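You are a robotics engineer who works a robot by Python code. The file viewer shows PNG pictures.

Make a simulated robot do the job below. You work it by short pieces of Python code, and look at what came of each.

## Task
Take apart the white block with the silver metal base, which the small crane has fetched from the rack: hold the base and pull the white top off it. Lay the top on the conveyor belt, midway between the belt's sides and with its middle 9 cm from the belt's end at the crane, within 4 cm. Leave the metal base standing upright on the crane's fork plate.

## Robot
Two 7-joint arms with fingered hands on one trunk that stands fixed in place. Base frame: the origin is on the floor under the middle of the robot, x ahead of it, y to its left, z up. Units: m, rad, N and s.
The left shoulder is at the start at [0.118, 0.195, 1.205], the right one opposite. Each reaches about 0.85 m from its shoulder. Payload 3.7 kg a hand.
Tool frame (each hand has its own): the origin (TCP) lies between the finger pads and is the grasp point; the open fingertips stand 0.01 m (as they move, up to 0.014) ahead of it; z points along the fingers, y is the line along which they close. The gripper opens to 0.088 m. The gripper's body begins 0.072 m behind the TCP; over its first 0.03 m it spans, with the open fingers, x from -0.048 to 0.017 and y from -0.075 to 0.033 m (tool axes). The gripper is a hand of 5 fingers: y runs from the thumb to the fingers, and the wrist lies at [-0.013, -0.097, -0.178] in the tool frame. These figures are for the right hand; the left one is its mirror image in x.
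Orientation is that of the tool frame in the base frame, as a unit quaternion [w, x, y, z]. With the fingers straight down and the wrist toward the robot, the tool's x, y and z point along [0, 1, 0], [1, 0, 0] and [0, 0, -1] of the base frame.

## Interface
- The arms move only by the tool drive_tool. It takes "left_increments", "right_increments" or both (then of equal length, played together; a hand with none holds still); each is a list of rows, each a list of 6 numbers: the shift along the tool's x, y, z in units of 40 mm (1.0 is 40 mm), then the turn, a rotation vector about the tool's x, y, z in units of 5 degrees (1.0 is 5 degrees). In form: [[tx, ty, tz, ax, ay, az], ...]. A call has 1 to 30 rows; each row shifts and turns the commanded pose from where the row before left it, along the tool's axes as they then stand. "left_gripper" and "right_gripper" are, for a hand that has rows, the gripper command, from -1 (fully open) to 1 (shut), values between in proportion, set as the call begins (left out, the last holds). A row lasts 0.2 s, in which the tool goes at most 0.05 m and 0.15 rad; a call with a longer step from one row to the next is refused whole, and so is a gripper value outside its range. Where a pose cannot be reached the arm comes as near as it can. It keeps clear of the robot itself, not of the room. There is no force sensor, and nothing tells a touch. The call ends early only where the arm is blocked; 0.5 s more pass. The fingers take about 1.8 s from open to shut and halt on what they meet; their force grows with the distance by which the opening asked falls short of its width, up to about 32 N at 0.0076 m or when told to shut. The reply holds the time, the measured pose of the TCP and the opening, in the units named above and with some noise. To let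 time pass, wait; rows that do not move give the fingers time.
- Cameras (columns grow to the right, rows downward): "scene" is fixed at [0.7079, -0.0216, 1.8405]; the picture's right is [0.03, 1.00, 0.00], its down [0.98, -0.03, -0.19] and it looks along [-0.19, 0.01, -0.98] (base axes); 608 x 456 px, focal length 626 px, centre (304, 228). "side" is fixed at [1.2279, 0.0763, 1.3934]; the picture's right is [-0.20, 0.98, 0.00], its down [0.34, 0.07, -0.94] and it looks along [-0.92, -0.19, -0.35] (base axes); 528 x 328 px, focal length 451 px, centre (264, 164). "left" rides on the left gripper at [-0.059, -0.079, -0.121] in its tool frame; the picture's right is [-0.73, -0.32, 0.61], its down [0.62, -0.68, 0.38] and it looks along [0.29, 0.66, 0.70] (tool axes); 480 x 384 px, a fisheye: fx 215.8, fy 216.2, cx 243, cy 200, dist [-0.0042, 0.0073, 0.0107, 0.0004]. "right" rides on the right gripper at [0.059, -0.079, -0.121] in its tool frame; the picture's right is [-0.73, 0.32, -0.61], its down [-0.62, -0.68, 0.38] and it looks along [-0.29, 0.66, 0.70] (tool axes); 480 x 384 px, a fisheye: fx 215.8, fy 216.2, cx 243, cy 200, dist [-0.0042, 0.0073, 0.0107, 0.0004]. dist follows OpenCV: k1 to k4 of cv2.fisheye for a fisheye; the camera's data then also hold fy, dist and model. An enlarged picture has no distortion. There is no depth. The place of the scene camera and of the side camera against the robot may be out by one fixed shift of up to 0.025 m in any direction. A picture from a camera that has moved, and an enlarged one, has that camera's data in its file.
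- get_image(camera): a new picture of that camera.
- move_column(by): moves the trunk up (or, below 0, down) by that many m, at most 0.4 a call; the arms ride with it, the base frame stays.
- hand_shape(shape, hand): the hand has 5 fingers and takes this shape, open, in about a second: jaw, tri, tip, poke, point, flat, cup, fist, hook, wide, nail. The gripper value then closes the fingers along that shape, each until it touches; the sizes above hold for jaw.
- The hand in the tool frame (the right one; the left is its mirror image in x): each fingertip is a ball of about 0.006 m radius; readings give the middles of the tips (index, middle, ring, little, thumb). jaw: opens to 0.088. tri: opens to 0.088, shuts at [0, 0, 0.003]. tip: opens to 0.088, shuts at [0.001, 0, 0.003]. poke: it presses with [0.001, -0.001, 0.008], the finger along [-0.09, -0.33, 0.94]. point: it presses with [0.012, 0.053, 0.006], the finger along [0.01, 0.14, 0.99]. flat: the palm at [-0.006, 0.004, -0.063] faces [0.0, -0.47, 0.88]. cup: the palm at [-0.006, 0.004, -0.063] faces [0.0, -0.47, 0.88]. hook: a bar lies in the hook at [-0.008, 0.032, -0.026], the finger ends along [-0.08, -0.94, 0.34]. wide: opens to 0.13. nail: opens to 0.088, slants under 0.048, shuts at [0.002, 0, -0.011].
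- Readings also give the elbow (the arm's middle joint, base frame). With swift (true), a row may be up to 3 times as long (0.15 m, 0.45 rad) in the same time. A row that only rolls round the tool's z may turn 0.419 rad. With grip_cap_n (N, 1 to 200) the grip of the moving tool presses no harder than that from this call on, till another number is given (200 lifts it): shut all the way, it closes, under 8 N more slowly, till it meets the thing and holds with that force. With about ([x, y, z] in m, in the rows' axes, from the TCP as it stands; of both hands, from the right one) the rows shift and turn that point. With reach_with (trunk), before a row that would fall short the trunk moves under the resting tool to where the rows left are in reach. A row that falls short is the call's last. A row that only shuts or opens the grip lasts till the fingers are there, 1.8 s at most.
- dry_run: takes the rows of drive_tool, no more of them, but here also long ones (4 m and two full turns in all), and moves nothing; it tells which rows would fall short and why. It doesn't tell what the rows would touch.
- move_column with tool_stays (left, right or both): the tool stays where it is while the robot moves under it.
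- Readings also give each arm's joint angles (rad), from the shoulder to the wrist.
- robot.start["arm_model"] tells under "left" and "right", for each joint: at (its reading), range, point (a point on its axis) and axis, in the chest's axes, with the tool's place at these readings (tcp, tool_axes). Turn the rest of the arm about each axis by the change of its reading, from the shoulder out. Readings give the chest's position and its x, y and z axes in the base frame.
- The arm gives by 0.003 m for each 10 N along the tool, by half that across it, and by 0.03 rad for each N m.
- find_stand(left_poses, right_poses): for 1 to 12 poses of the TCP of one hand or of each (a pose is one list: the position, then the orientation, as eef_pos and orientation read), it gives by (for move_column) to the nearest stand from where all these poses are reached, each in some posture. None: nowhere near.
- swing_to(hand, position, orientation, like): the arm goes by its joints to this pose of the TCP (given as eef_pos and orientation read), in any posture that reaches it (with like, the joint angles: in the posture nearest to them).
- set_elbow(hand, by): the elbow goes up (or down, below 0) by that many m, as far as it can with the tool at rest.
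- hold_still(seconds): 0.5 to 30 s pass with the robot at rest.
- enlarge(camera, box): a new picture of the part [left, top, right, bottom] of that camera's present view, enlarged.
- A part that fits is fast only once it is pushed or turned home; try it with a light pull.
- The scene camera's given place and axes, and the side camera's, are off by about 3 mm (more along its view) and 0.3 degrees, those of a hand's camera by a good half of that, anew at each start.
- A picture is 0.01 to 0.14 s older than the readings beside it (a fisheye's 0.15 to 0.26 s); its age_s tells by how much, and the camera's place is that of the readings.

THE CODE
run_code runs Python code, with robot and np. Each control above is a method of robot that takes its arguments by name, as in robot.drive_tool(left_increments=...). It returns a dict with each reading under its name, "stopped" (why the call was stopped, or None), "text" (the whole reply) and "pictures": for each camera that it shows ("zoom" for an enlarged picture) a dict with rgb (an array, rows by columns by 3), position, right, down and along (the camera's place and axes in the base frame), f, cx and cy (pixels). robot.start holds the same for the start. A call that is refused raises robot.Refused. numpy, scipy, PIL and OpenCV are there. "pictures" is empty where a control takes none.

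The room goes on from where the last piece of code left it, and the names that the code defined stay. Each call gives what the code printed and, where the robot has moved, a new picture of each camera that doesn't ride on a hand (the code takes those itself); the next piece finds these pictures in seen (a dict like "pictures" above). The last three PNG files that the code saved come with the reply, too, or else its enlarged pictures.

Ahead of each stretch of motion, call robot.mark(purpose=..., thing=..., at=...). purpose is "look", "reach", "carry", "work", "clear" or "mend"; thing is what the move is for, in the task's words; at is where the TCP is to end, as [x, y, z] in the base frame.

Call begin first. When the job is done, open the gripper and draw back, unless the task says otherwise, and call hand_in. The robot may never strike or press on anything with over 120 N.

Request:
begin()

```text
The code runs in /workdir/runs/start0.
time_s: 0.0
left_eef_pos: [0.5567, 0.2204, 1.2229]
left_orientation: [0.001, 0.707, 0.707, 0.0]
left_width: 0.0879
left_shape: jaw
left_fingertips: [[-0.0054, 0.0491, 0.0018], [0.0081, 0.0499, 0.0028], [0.0235, 0.0503, -0.0002], [0.0365, 0.0478, -0.0154], [-0.0001, -0.0502, 0.001]]
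left_joint angles: [1.588, 0.805, -0.609, 2.011, 1.138, -2.011, 0.827]
left_elbow: [0.3617, 0.4226, 1.1762]
right_eef_pos: [0.5573, -0.2182, 1.3082]
right_orientation: [0.0, 0.708, 0.706, 0.0]
right_width: 0.0874
right_shape: jaw
right_fingertips: [[0.0047, 0.0486, 0.0015], [-0.0089, 0.0501, 0.0029], [-0.0228, 0.0491, 0.0], [-0.036, 0.0485, -0.016], [-0.0001, -0.0509, 0.0013]]
right_joint angles: [1.939, 0.794, -0.81, 1.81, -1.848, 2.005, -2.323]
right_elbow: [0.3624, -0.417, 1.262]
trunk travel left (down, up): [-0.225, 0.19]
chest position: [0.0998, -0.0008, 1.2097]
chest axes: [[0.9732, -0.0002, -0.2299], [0.0002, 1.0, 0.0], [0.2299, 0.0, 0.9732]]
at 0 s; pictures: scene, side
```

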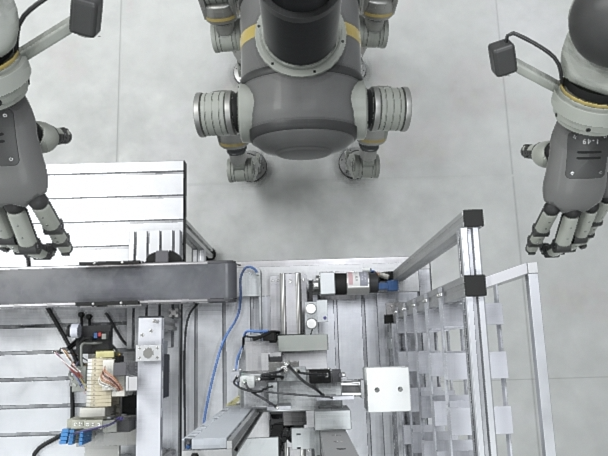

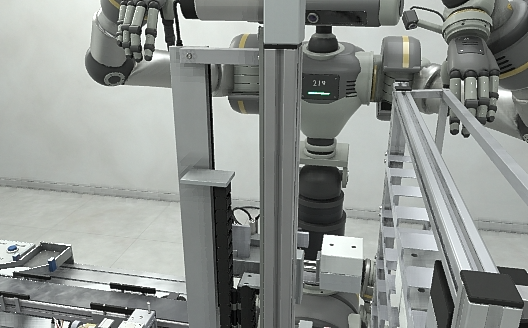

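```python
from PIL import Image
import json
print(robot.start.keys())
print(robot.start['arm_model'])
def save(p,name,scale=1):
    im=Image.fromarray(p['rgb'])
    if scale!=1: im=im.resize((int(im.width*scale),int(im.height*scale)),Image.LANCZOS)
    im.save(name)
r=robot.enlarge(camera='scene',box=[300,330,452,444]); z1=r['pictures']['zoom']; save(z1,'z1.png')
print({k:v for k,v in z1.items() if k!='rgb'}, z1['rgb'].shape)
r=robot.enlarge(camera='side',box=[270,210,430,328]); z2=r['pictures']['zoom']; save(z2,'z2.png')
print({k:v for k,v in z2.items() if k!='rgb'}, z2['rgb'].shape)
r=robot.enlarge(camera='scene',box=[0,200,300,425]); z3=r['pictures']['zoom']; save(z3,'z3.png')
```

```text
dict_keys(['stopped', 'text', 'time_s', 'left_eef_pos', 'left_orientation', 'left_width', 'left_shape', 'left_fingertips', 'left_joint angles', 'left_elbow', 'right_eef_pos', 'right_orientation', 'right_width', 'right_shape', 'right_fingertips', 'right_joint angles', 'right_elbow', 'trunk travel left (down, up)', 'chest position', 'chest axes', 'pictures', 'arm_model'])
{'left': {'at': [1.58895, 0.80495, -0.60947, 2.01132, 1.13761, -2.0101, 0.82711], 'range': [[-1.15192, 2.96706], [-0.40143, 2.56563], [-2.56563, 2.56563], [0.03491, 2.51327], [-2.86234, 2.86234], [-2.00713, 2.00713], [-3.00197, 3.00197]], 'point': [[0.02, 0.125, 0.0], [0.02, 0.195, 0.0], [0.0892, 0.267, 0.0013], [0.2626, 0.423, 0.029], [0.2928, 0.372, 0.1129], [0.3062, 0.2328, 0.2681], [0.3485, 0.2328, 0.233]], 'axis': [[0.0, -1.0, 0.0], [-0.0181, 0.0, 0.9998], [-0.693, -0.7208, -0.0125], [0.6013, -0.5684, -0.5616], [-0.0642, 0.6663, -0.7429], [-0.4705, -0.6767, -0.5663], [-0.7692, 0.0001, 0.639]], 'slides': [False, False, False, False, False, False, False], 'tcp': [0.4413, 0.2202, 0.1173], 'tool_axes': [[0.0003, 1.0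, 0.0002], [0.9732, -0.0003, 0.2298], [0.2298, 0.0001, -0.9732]]}, 'right': {'at': [1.93958, 0.7943, -0.81001, 1.80938, -1.84848, 2.00591, -2.32356], 'range': [[-1.15192, 2.96706], [-0.40143, 2.56563], [-2.56563, 2.56563], [0.03491, 2.51327], [-2.86234, 2.86234], [-2.00713, 2.00713], [-3.00197, 3.00197]], 'point': [[0.02, -0.125, 0.0], [0.02, -0.195, 0.0], [0.0853, -0.2662, 0.0252], [0.2445, -0.4172, 0.1089], [0.2724, -0.3693, 0.1955], [0.2875, -0.2311, 0.3514], [0.3298, -0.2311, 0.3162]], 'axis': [[0.0, -1.0, 0.0], [0.3604, 0.0, -0.9328], [0.6537, -0.7134, 0.2526], [-0.7199, -0.4832, 0.4984], [0.0724, 0.6618, 0.7462], [-0.4666, 0.6837, -0.5611], [0.7689, -0.0001, -0.6394]], 'slides': [False, False, False, False, False, False, False], 'tcp': [0.4226, -0.2185, 0.2005], 'tool_axes': [[0.0001, 1.0, 0.0], [0.9734, -0.0001, 0.2293], [0.2293, 0.0, -0.9734]]}}
{'position': array([ 0.7079, -0.0216,  1.8405]), 'right': array([0.0278, 0.9996, 0.    ]), 'down': array([ 0.9819, -0.0273, -0.1875]), 'along': array([-0.1874,  0.0052, -0.9823]), 'f': 2505.7, 'cx': 16.0, 'cy': -408.0, 'age_s': 0.045} (456, 608, 3)
{'position': array([1.2279, 0.0763, 1.3934]), 'right': array([-0.2036,  0.9791,  0.    ]), 'down': array([ 0.3411,  0.0709, -0.9374]), 'along': array([-0.9177, -0.1909, -0.3484]), 'f': 1252.5, 'cx': 24.9, 'cy': -127.9, 'age_s': 0.045} (328, 528, 3)
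at 0 s; pictures: z1.png, z2.png, z3.png
```

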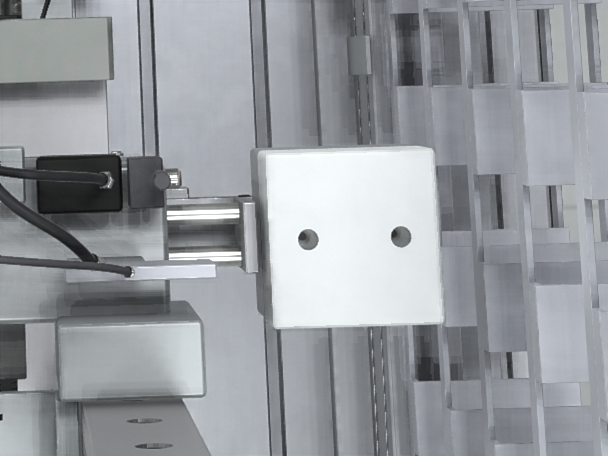

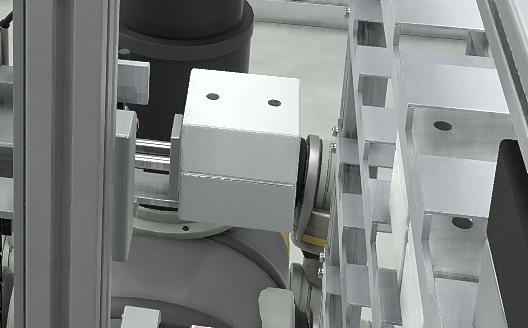

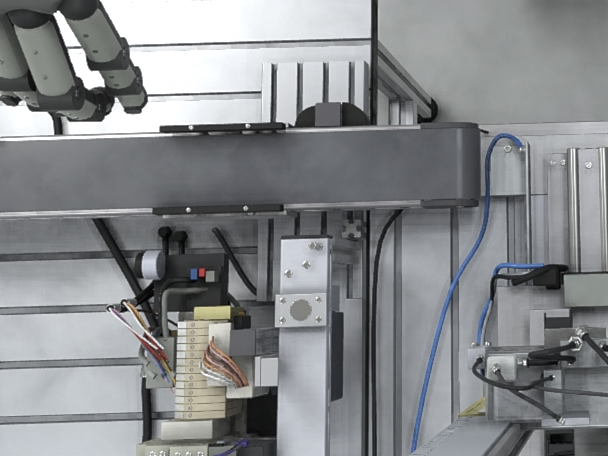

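```python
pl=robot.get_image(camera='left')['pictures']['left']; save(pl,'l.png',2)
pr=robot.get_image(camera='right')['pictures']['right']; save(pr,'r.png',2)
print({k:v for k,v in pl.items() if k!='rgb'})
print({k:v for k,v in pr.items() if k!='rgb'})
ps=robot.get_image(camera='scene')['pictures']['scene']; save(ps,'s.png',2)
pd=robot.get_image(camera='side')['pictures']['side']
```

```text
{'position': array([0.4755, 0.1607, 1.3442]), 'right': array([-0.3244, -0.7255, -0.607 ]), 'down': array([-0.6807,  0.6246, -0.3828]), 'along': array([ 0.6569,  0.289 , -0.6964]), 'f': 215.8, 'cx': 243.0, 'cy': 200.0, 'fy': 216.2, 'dist': array([-0.0042,  0.0073,  0.0107,  0.0004]), 'model': 'fisheye', 'age_s': 0.193}
{'position': array([ 0.4772, -0.1577,  1.4292]), 'right': array([ 0.3233, -0.7245,  0.6087]), 'down': array([-0.6815, -0.6246, -0.3814]), 'along': array([ 0.6565, -0.2916, -0.6957]), 'f': 215.8, 'cx': 243.0, 'cy': 200.0, 'fy': 216.2, 'dist': array([-0.0042,  0.0073,  0.0107,  0.0004]), 'model': 'fisheye', 'age_s': 0.246}
at 0 s; pictures: l.png, r.png, s.png
```

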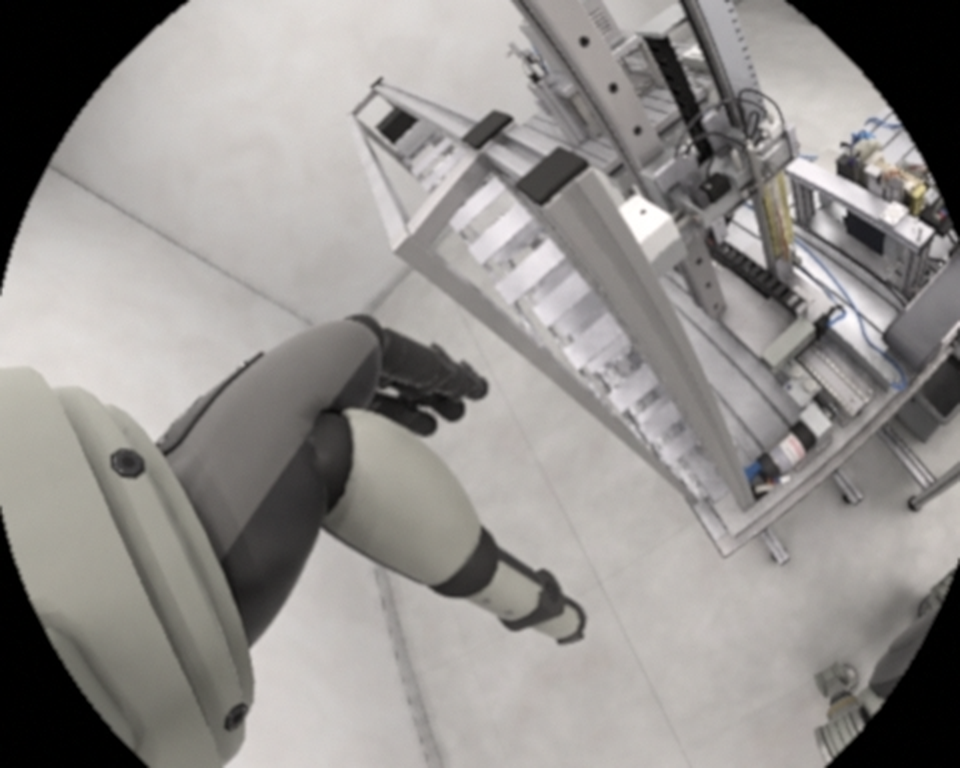

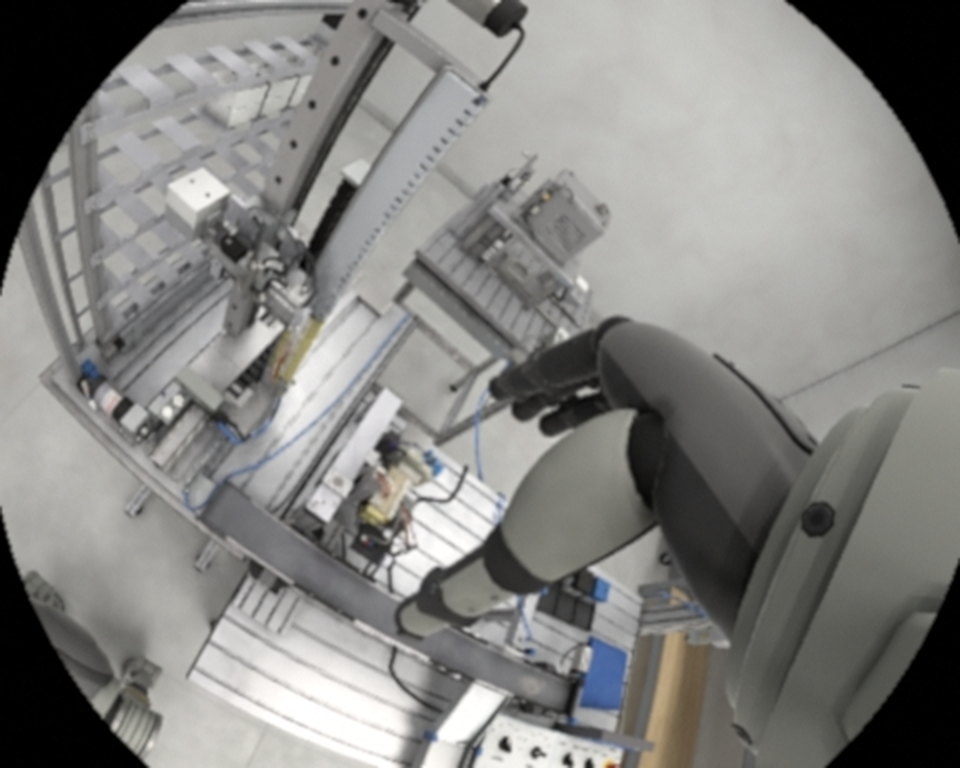

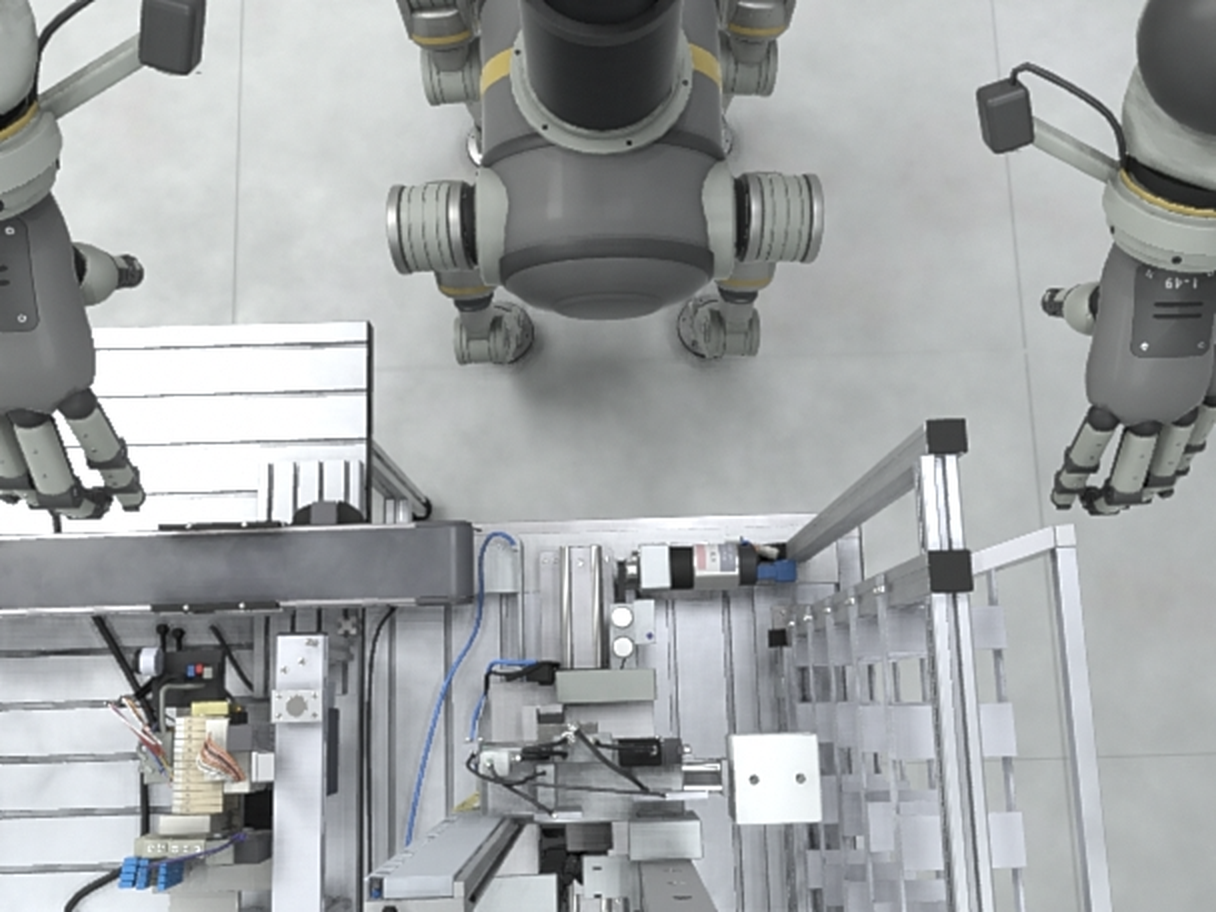

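```python
zl=robot.enlarge(camera='left',box=[280,75,380,155])['pictures']['zoom']; save(zl,'zl.png',1.5)
zr=robot.enlarge(camera='right',box=[60,60,160,140])['pictures']['zoom']; save(zr,'zr.png',1.5)
zd=robot.enlarge(camera='side',box=[300,225,396,305])['pictures']['zoom']; save(zd,'zd.png',2)
for z in (zl,zr,zd): print({k:v for k,v in z.items() if k!='rgb'}, z['rgb'].shape)
```

```text
{'position': array([0.4755, 0.1607, 1.3442]), 'right': array([-0.3244, -0.7255, -0.607 ]), 'down': array([-0.6807,  0.6246, -0.3828]), 'along': array([ 0.6569,  0.289 , -0.6964]), 'f': 712.8, 'cx': -125.3, 'cy': 591.3, 'age_s': 0.193} (480, 480, 3)
{'position': array([ 0.4772, -0.1577,  1.4292]), 'right': array([ 0.3233, -0.7245,  0.6087]), 'down': array([-0.6815, -0.6246, -0.3814]), 'along': array([ 0.6565, -0.2916, -0.6957]), 'f': 500.2, 'cx': 688.2, 'cy': 577.8, 'age_s': 0.246} (480, 480, 3)
{'position': array([1.2279, 0.0763, 1.3934]), 'right': array([-0.2036,  0.9791,  0.    ]), 'down': array([ 0.3411,  0.0709, -0.9374]), 'along': array([-0.9177, -0.1909, -0.3484]), 'f': 1847.4, 'cx': -80.4, 'cy': -250.1, 'age_s': 0.045} (328, 528, 3)
at 0 s; pictures: zl.png, zr.png, zd.png
```

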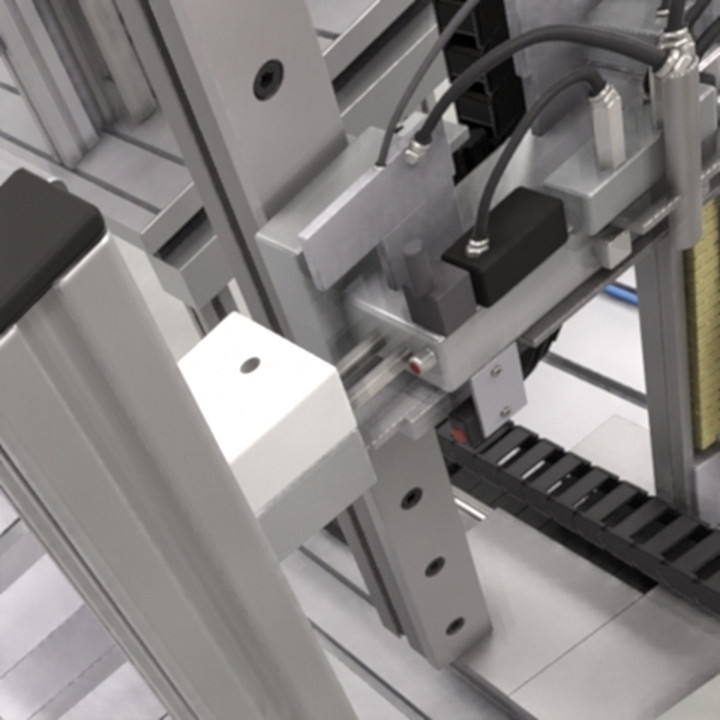

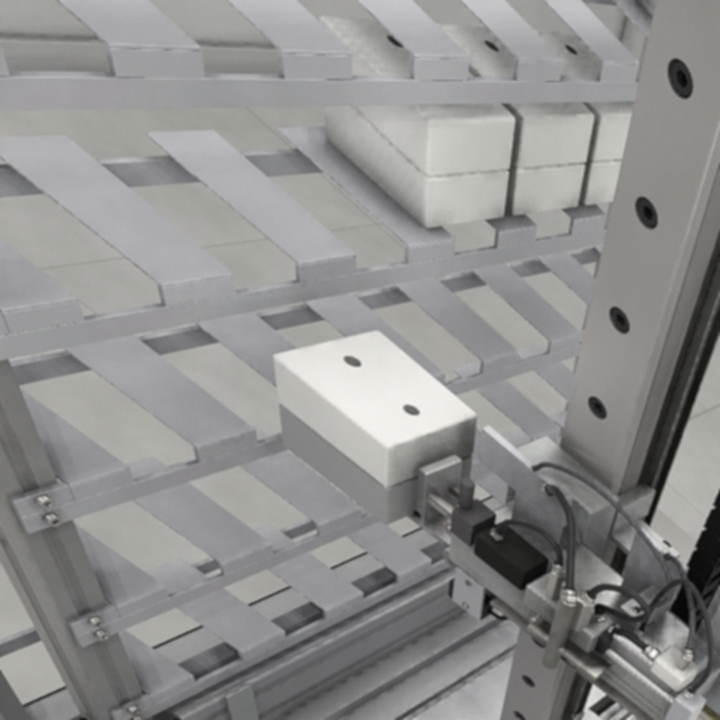

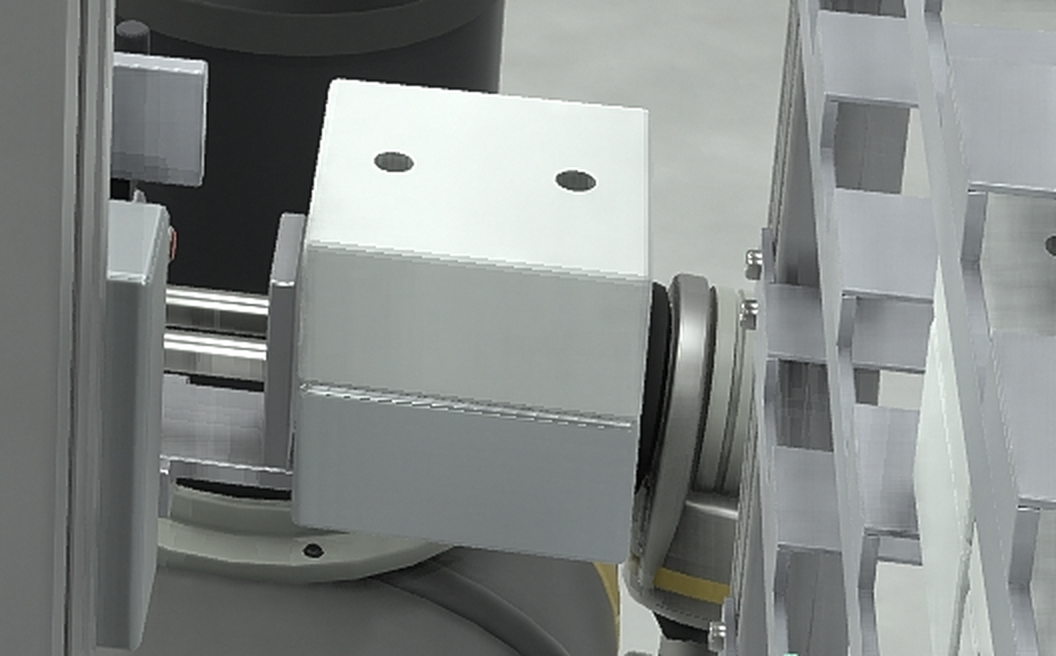

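```python
import cv2
from scipy.spatial.transform import Rotation as Rot
from scipy.optimize import least_squares
def ray(p,u,v,s=1):
    u=(u+0.5)/s-0.5; v=(v+0.5)/s-0.5
    if p.get('model')=='fisheye':
        K=np.array([[p['f'],0,p['cx']],[0,p['fy'],p['cy']],[0,0,1]])
        x,y=cv2.fisheye.undistortPoints(np.array([[[u,v]]],float),K,np.array(p['dist']))[0,0]
    else:
        x=(u-p['cx'])/p['f']; y=(v-p['cy'])/p['f']
    d=x*np.array(p['right'])+y*np.array(p['down'])+np.array(p['along'])
    return np.array(p['position'],float), d/np.linalg.norm(d)
def proj(p,P,s=1,off=0):
    P=np.atleast_2d(P)-np.array(p['position'])-off
    c=np.stack([P@p['right'],P@p['down'],P@p['along']],1)
    if p.get('model')=='fisheye':
        r=np.hypot(c[:,0],c[:,1]); th=np.arctan2(r,c[:,2]); k=p['dist']
        td=th*(1+k[0]*th**2+k[1]*th**4+k[2]*th**6+k[3]*th**8)
        uv=np.stack([p['f']*td*c[:,0]/r+p['cx'],p['fy']*td*c[:,1]/r+p['cy']],1)
    else:
        uv=np.stack([p['f']*c[:,0]/c[:,2]+p['cx'],p['f']*c[:,1]/c[:,2]+p['cy']],1)
    return (uv+0.5)*s-0.5
def tri(*rays):
    A=np.zeros((3,3));b=np.zeros(3)
    for o,d in rays:
        M=np.eye(3)-np.outer(d,d);A+=M;b+=M@o
    P=np.linalg.solve(A,b)
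    return P,[np.linalg.norm(np.cross(P-o,d)) for o,d in rays]
np.set_printoptions(precision=4,suppress=True,linewidth=150)
obs={
'holeA':dict(sc=ray(z1,308,239),sd=ray(zd,393,161,2),l=ray(zl,250,365,1.5),r=ray(zr,411,409,1.5)),
'holeB':dict(sc=ray(z1,401,236),sd=ray(zd,576,180,2),r=ray(zr,352,361,1.5)),
'near_r':dict(sc=ray(z1,266,151),sd=ray(zd,331,78,2),l=ray(zl,337,369,1.5),r=ray(zr,388,448,1.5)),
'far_r':dict(sc=ray(z1,274,329),sd=ray(zd,306,243,2),l=ray(zl,234,311,1.5),r=ray(zr,477,414,1.5)),
'near_l':dict(sc=ray(z1,434,147),sd=ray(zd,650,108,2),r=ray(zr,273,355,1.5)),
'far_l':dict(sc=ray(z1,444,323),sd=ray(zd,649,278,2),r=ray(zr,377,330,1.5)),
}
for k,o in obs.items():
    print(k,'fixed',tri(o['sc'],o['sd']))
    if 'l' in o: print('    hands',tri(o['l'],o['r']))
```

```text
holeA fixed (array([0.7564, 0.0591, 1.1191]), [np.float64(0.0004364414577345497), np.float64(0.00043644145773457857)])
    hands (array([0.7371, 0.0657, 1.1146]), [np.float64(0.0014355733872307487), np.float64(0.0014355733872309761)])
holeB fixed (array([0.7563, 0.085 , 1.1191]), [np.float64(0.0003684769881940061), np.float64(0.00036847698819396276)])
near_r fixed (array([0.7322, 0.0484, 1.1181]), [np.float64(0.0002918253476957204), np.float64(0.00029182534769572584)])
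    hands (array([0.714 , 0.0549, 1.1132]), [np.float64(0.0014830297225561435), np.float64(0.0014830297225558791)])
far_r fixed (array([0.7804, 0.0486, 1.1187]), [np.float64(0.0005546994969726697), np.float64(0.0005546994969726745)])
    hands (array([0.7603, 0.0552, 1.1141]), [np.float64(0.0014335473454111832), np.float64(0.0014335473454110798)])
near_l fixed (array([0.7324, 0.0955, 1.1186]), [np.float64(0.0001593612116180907), np.float64(0.00015936121161803346)])
far_l fixed (array([0.7801, 0.0955, 1.119 ]), [np.float64(0.0001866942476191317), np.float64(0.00018669424761920877)])
at 0 s; pictures: none, as the robot has not moved
```

```python
za=robot.enlarge(camera='scene',box=[360,190,608,376])['pictures']['zoom']; save(za,'za.png',1.6)
zb=robot.enlarge(camera='side',box=[330,60,528,328])['pictures']['zoom']; save(zb,'zb.png',2.5)
zc=robot.enlarge(camera='scene',box=[170,321,350,456])['pictures']['zoom']; save(zc,'zc.png',1.6)
for z in (za,zb,zc): print({k:v for k,v in z.items() if k in('f','cx','cy')}, z['rgb'].shape)
```

```text
{'f': 1535.8, 'cx': -137.3, 'cy': 93.2} (456, 608, 3)
{'f': 551.5, 'cx': 204.9, 'cy': 127.3} (328, 528, 3)
{'f': 2115.9, 'cx': 452.6, 'cy': -314.1} (456, 608, 3)
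at 0 s; pictures: za.png, zb.png, zc.png
```

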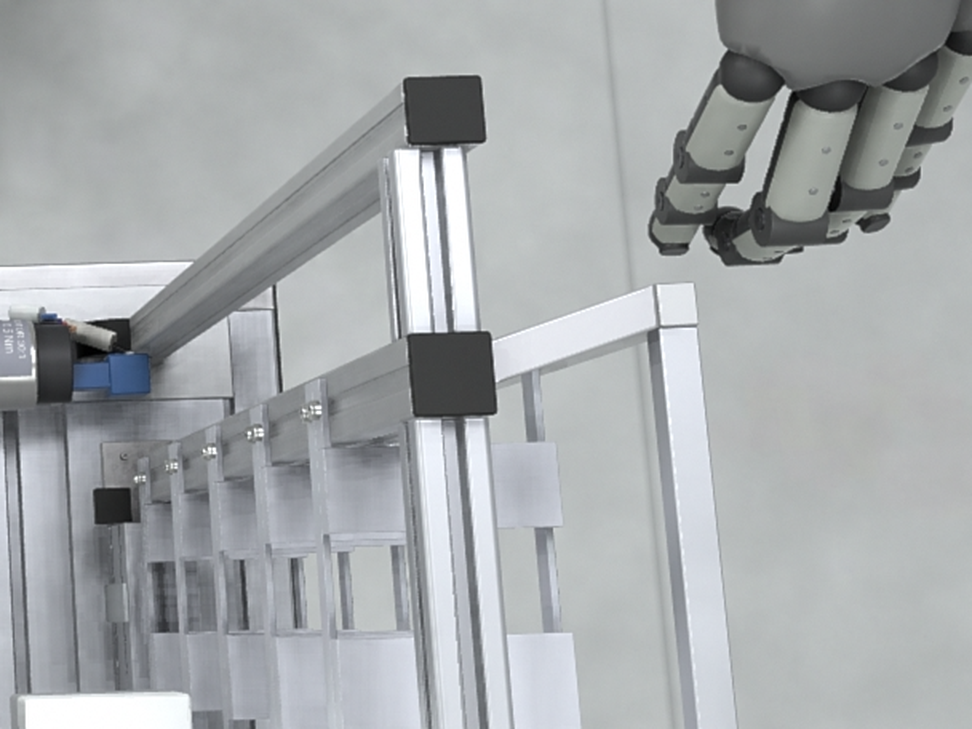

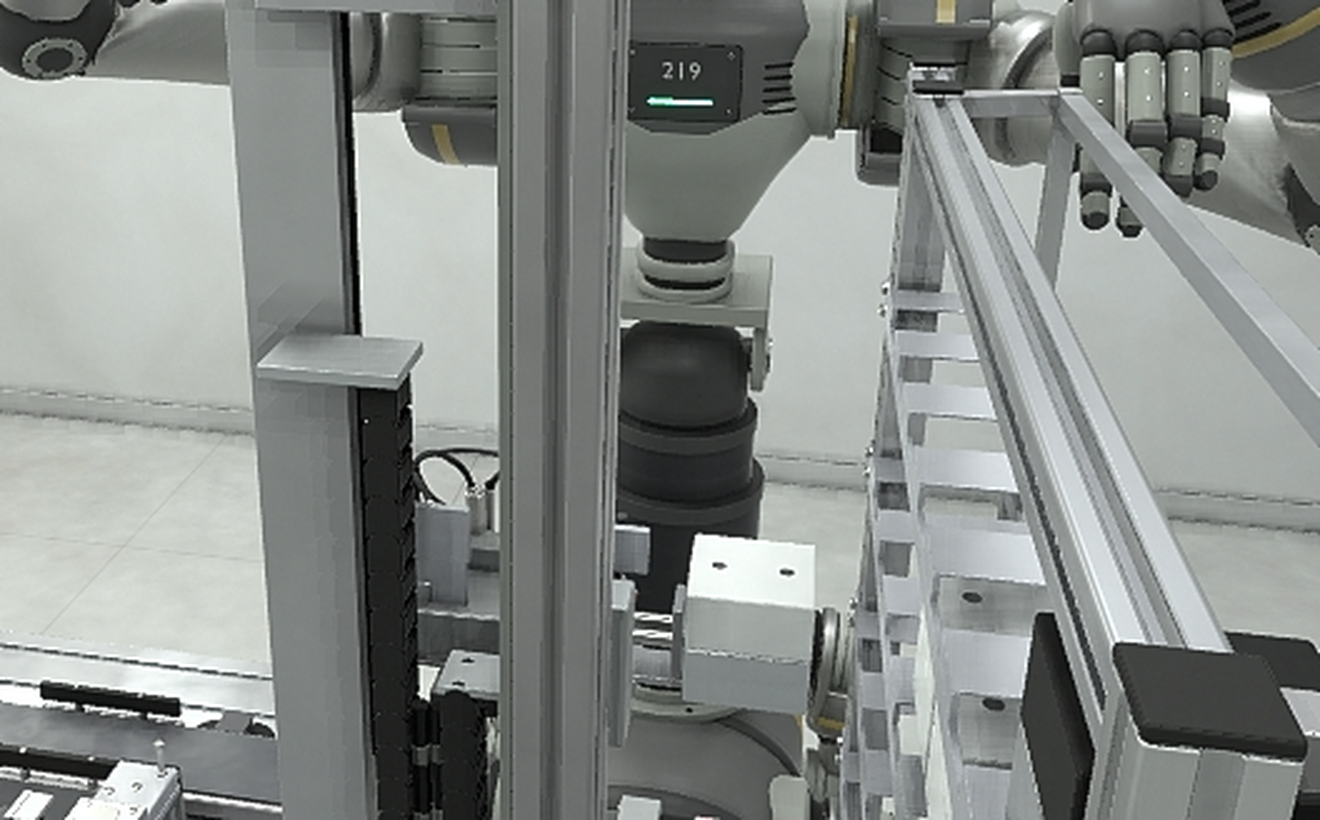

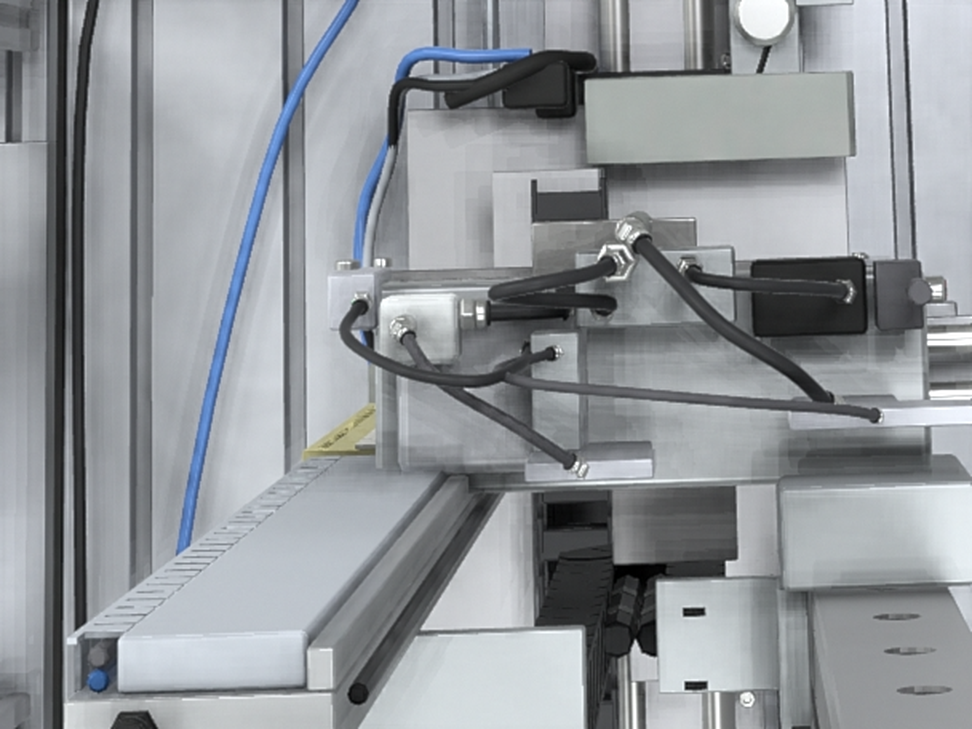

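```python
zl2=robot.enlarge(camera='left',box=[200,0,420,200])['pictures']['zoom']; save(zl2,'zl2.png',2)
zr2=robot.enlarge(camera='right',box=[20,0,240,220])['pictures']['zoom']; save(zr2,'zr2.png',2)
save(pd,'d.png',2.3)
for z in (zl2,zr2): print({k:v for k,v in z.items() if k in('f','cx','cy')}, z['rgb'].shape)
```

```text
{'f': 197.4, 'cx': 56.5, 'cy': 423.2} (480, 480, 3)
{'f': 209.6, 'cx': 449.3, 'cy': 449.3} (480, 480, 3)
at 0 s; pictures: zl2.png, zr2.png, d.png
```

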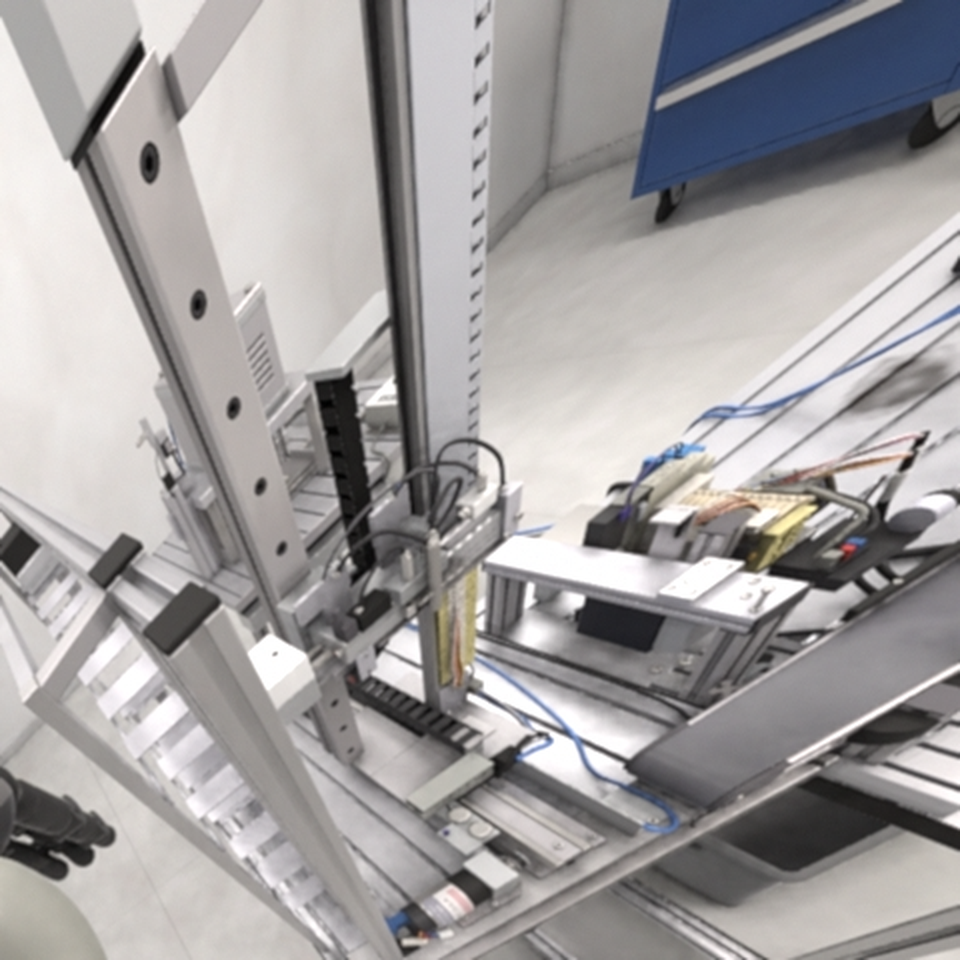

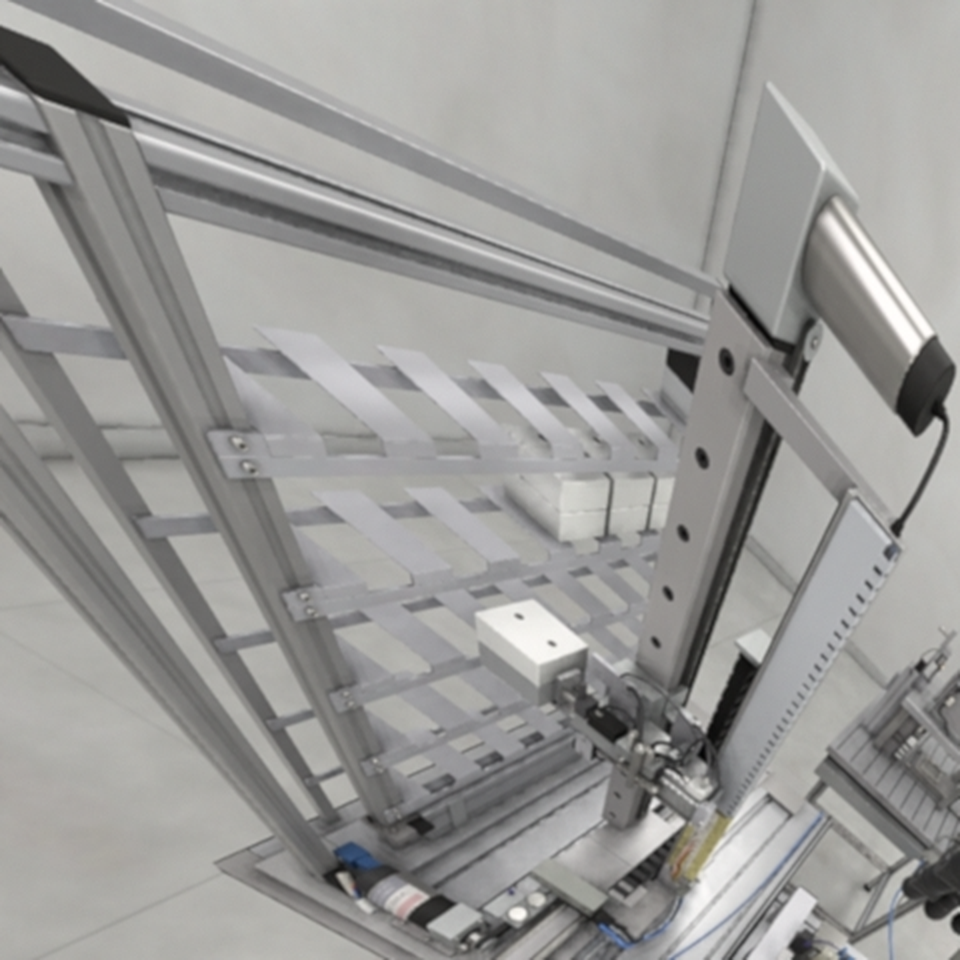

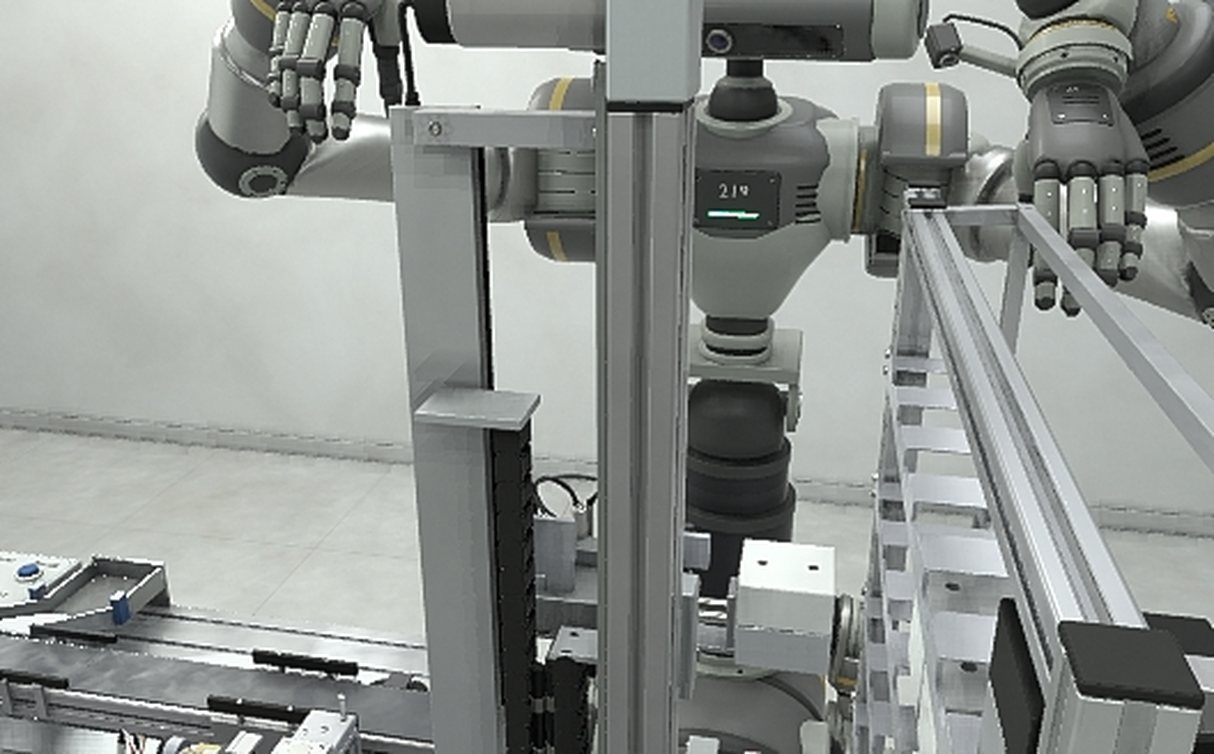

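```python
from PIL import ImageDraw
def R_of(q): return Rot.from_quat([q[1],q[2],q[3],q[0]]).as_matrix()
def q_of(R):
    q=Rot.from_matrix(R).as_quat(); return [float(q[3]),float(q[0]),float(q[1]),float(q[2])]
def tips(st,h):
    return np.array(st[h+'_eef_pos'])+np.array(st[h+'_fingertips'])@R_of(st[h+'_orientation']).T
SH=np.array([-0.019,0.0065,-0.0047])
def overlay(p,pts,name,s=2,off=0,lines=None,r=3):
    im=Image.fromarray(p['rgb']).resize((int(p['rgb'].shape[1]*s),int(p['rgb'].shape[0]*s)),Image.LANCZOS)
    d=ImageDraw.Draw(im)
    if pts is not None:
      for u,v in proj(p,pts,s,off): d.ellipse([u-r,v-r,u+r,v+r],outline=(255,0,0))
    for L in (lines or []):
        uv=proj(p,L,s,off); d.line([tuple(x) for x in uv],fill=(0,200,0),width=1)
    if name: im.save(name)
    return im
st=robot.start
T=np.vstack([tips(st,'left'),tips(st,'right')])
a=robot.enlarge(camera='scene',box=[500,130,608,270])['pictures']['zoom']
b=robot.enlarge(camera='side',box=[430,70,520,150])['pictures']['zoom']
c=robot.enlarge(camera='side',box=[100,0,190,70])['pictures']['zoom']
overlay(a,T,'a.png',2,SH);overlay(b,T,'b.png',2,SH);overlay(c,T,'c.png',2,SH)
```

```text
at 0 s; pictures: a.png, b.png, c.png
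```

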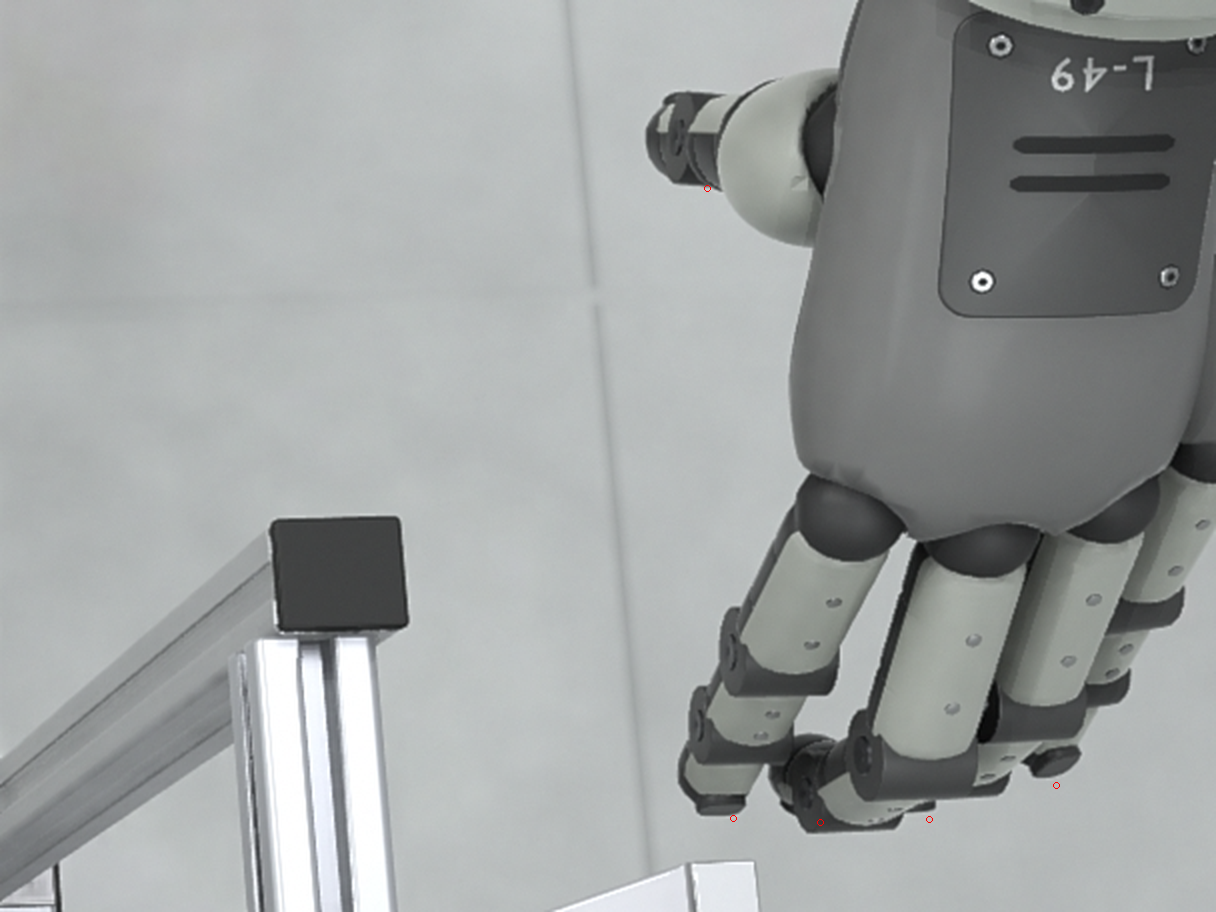

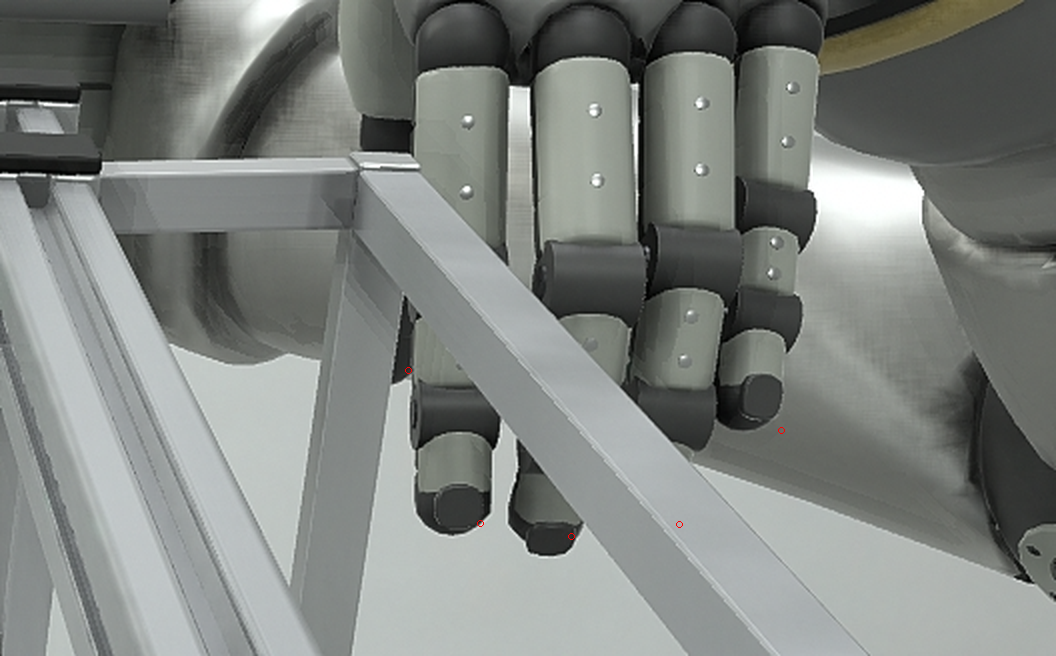

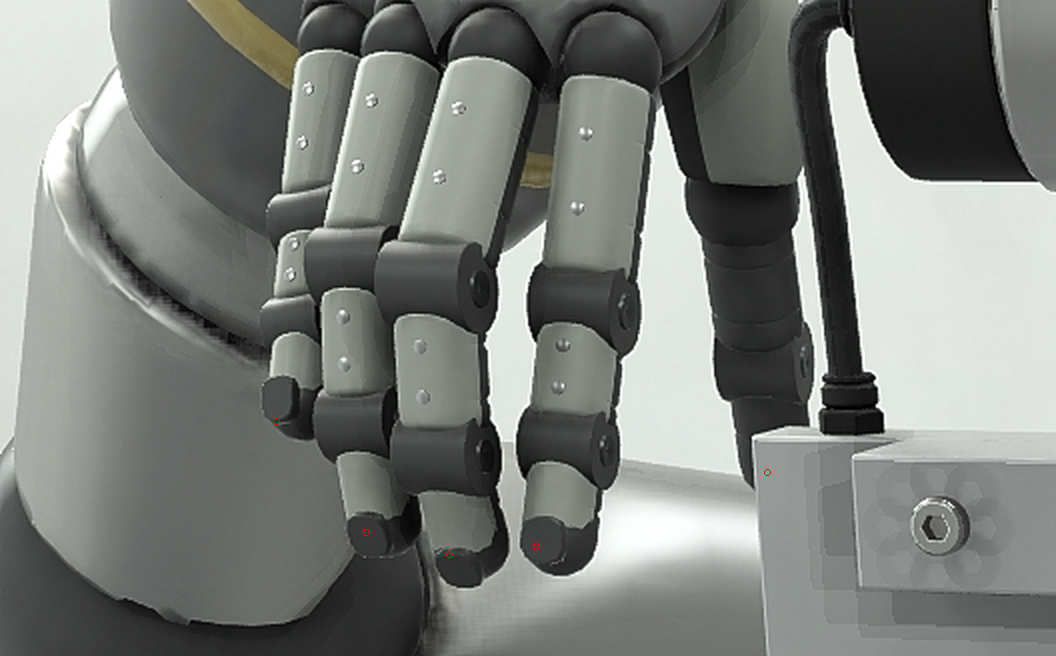

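```python
def zoom_at(cam,P,half,base=None,off=0):
    base=base or {'scene':ps,'side':pd,'left':pl,'right':pr}[cam]
    u,v=proj(base,P,1,off)[0]
    H,W=base['rgb'].shape[:2]
    hx=half; hy=half*(H/W if cam in('scene','side') else 1)
    box=[int(max(0,u-hx)),int(max(0,v-hy)),int(min(W,u+hx)),int(min(H,v+hy))]
    return robot.enlarge(camera=cam,box=box)['pictures']['zoom']
e1=robot.enlarge(camera='scene',box=[0,185,100,270])['pictures']['zoom']; overlay(e1,T,'a.png',1.5,SH)
e2=robot.enlarge(camera='left',box=[220,45,310,115])['pictures']['zoom']; save(e2,'b.png',2)
e3=robot.enlarge(camera='right',box=[10,20,110,120])['pictures']['zoom']; save(e3,'c.png',2)
```

```text
at 0 s; pictures: a.png, b.png, c.png
```

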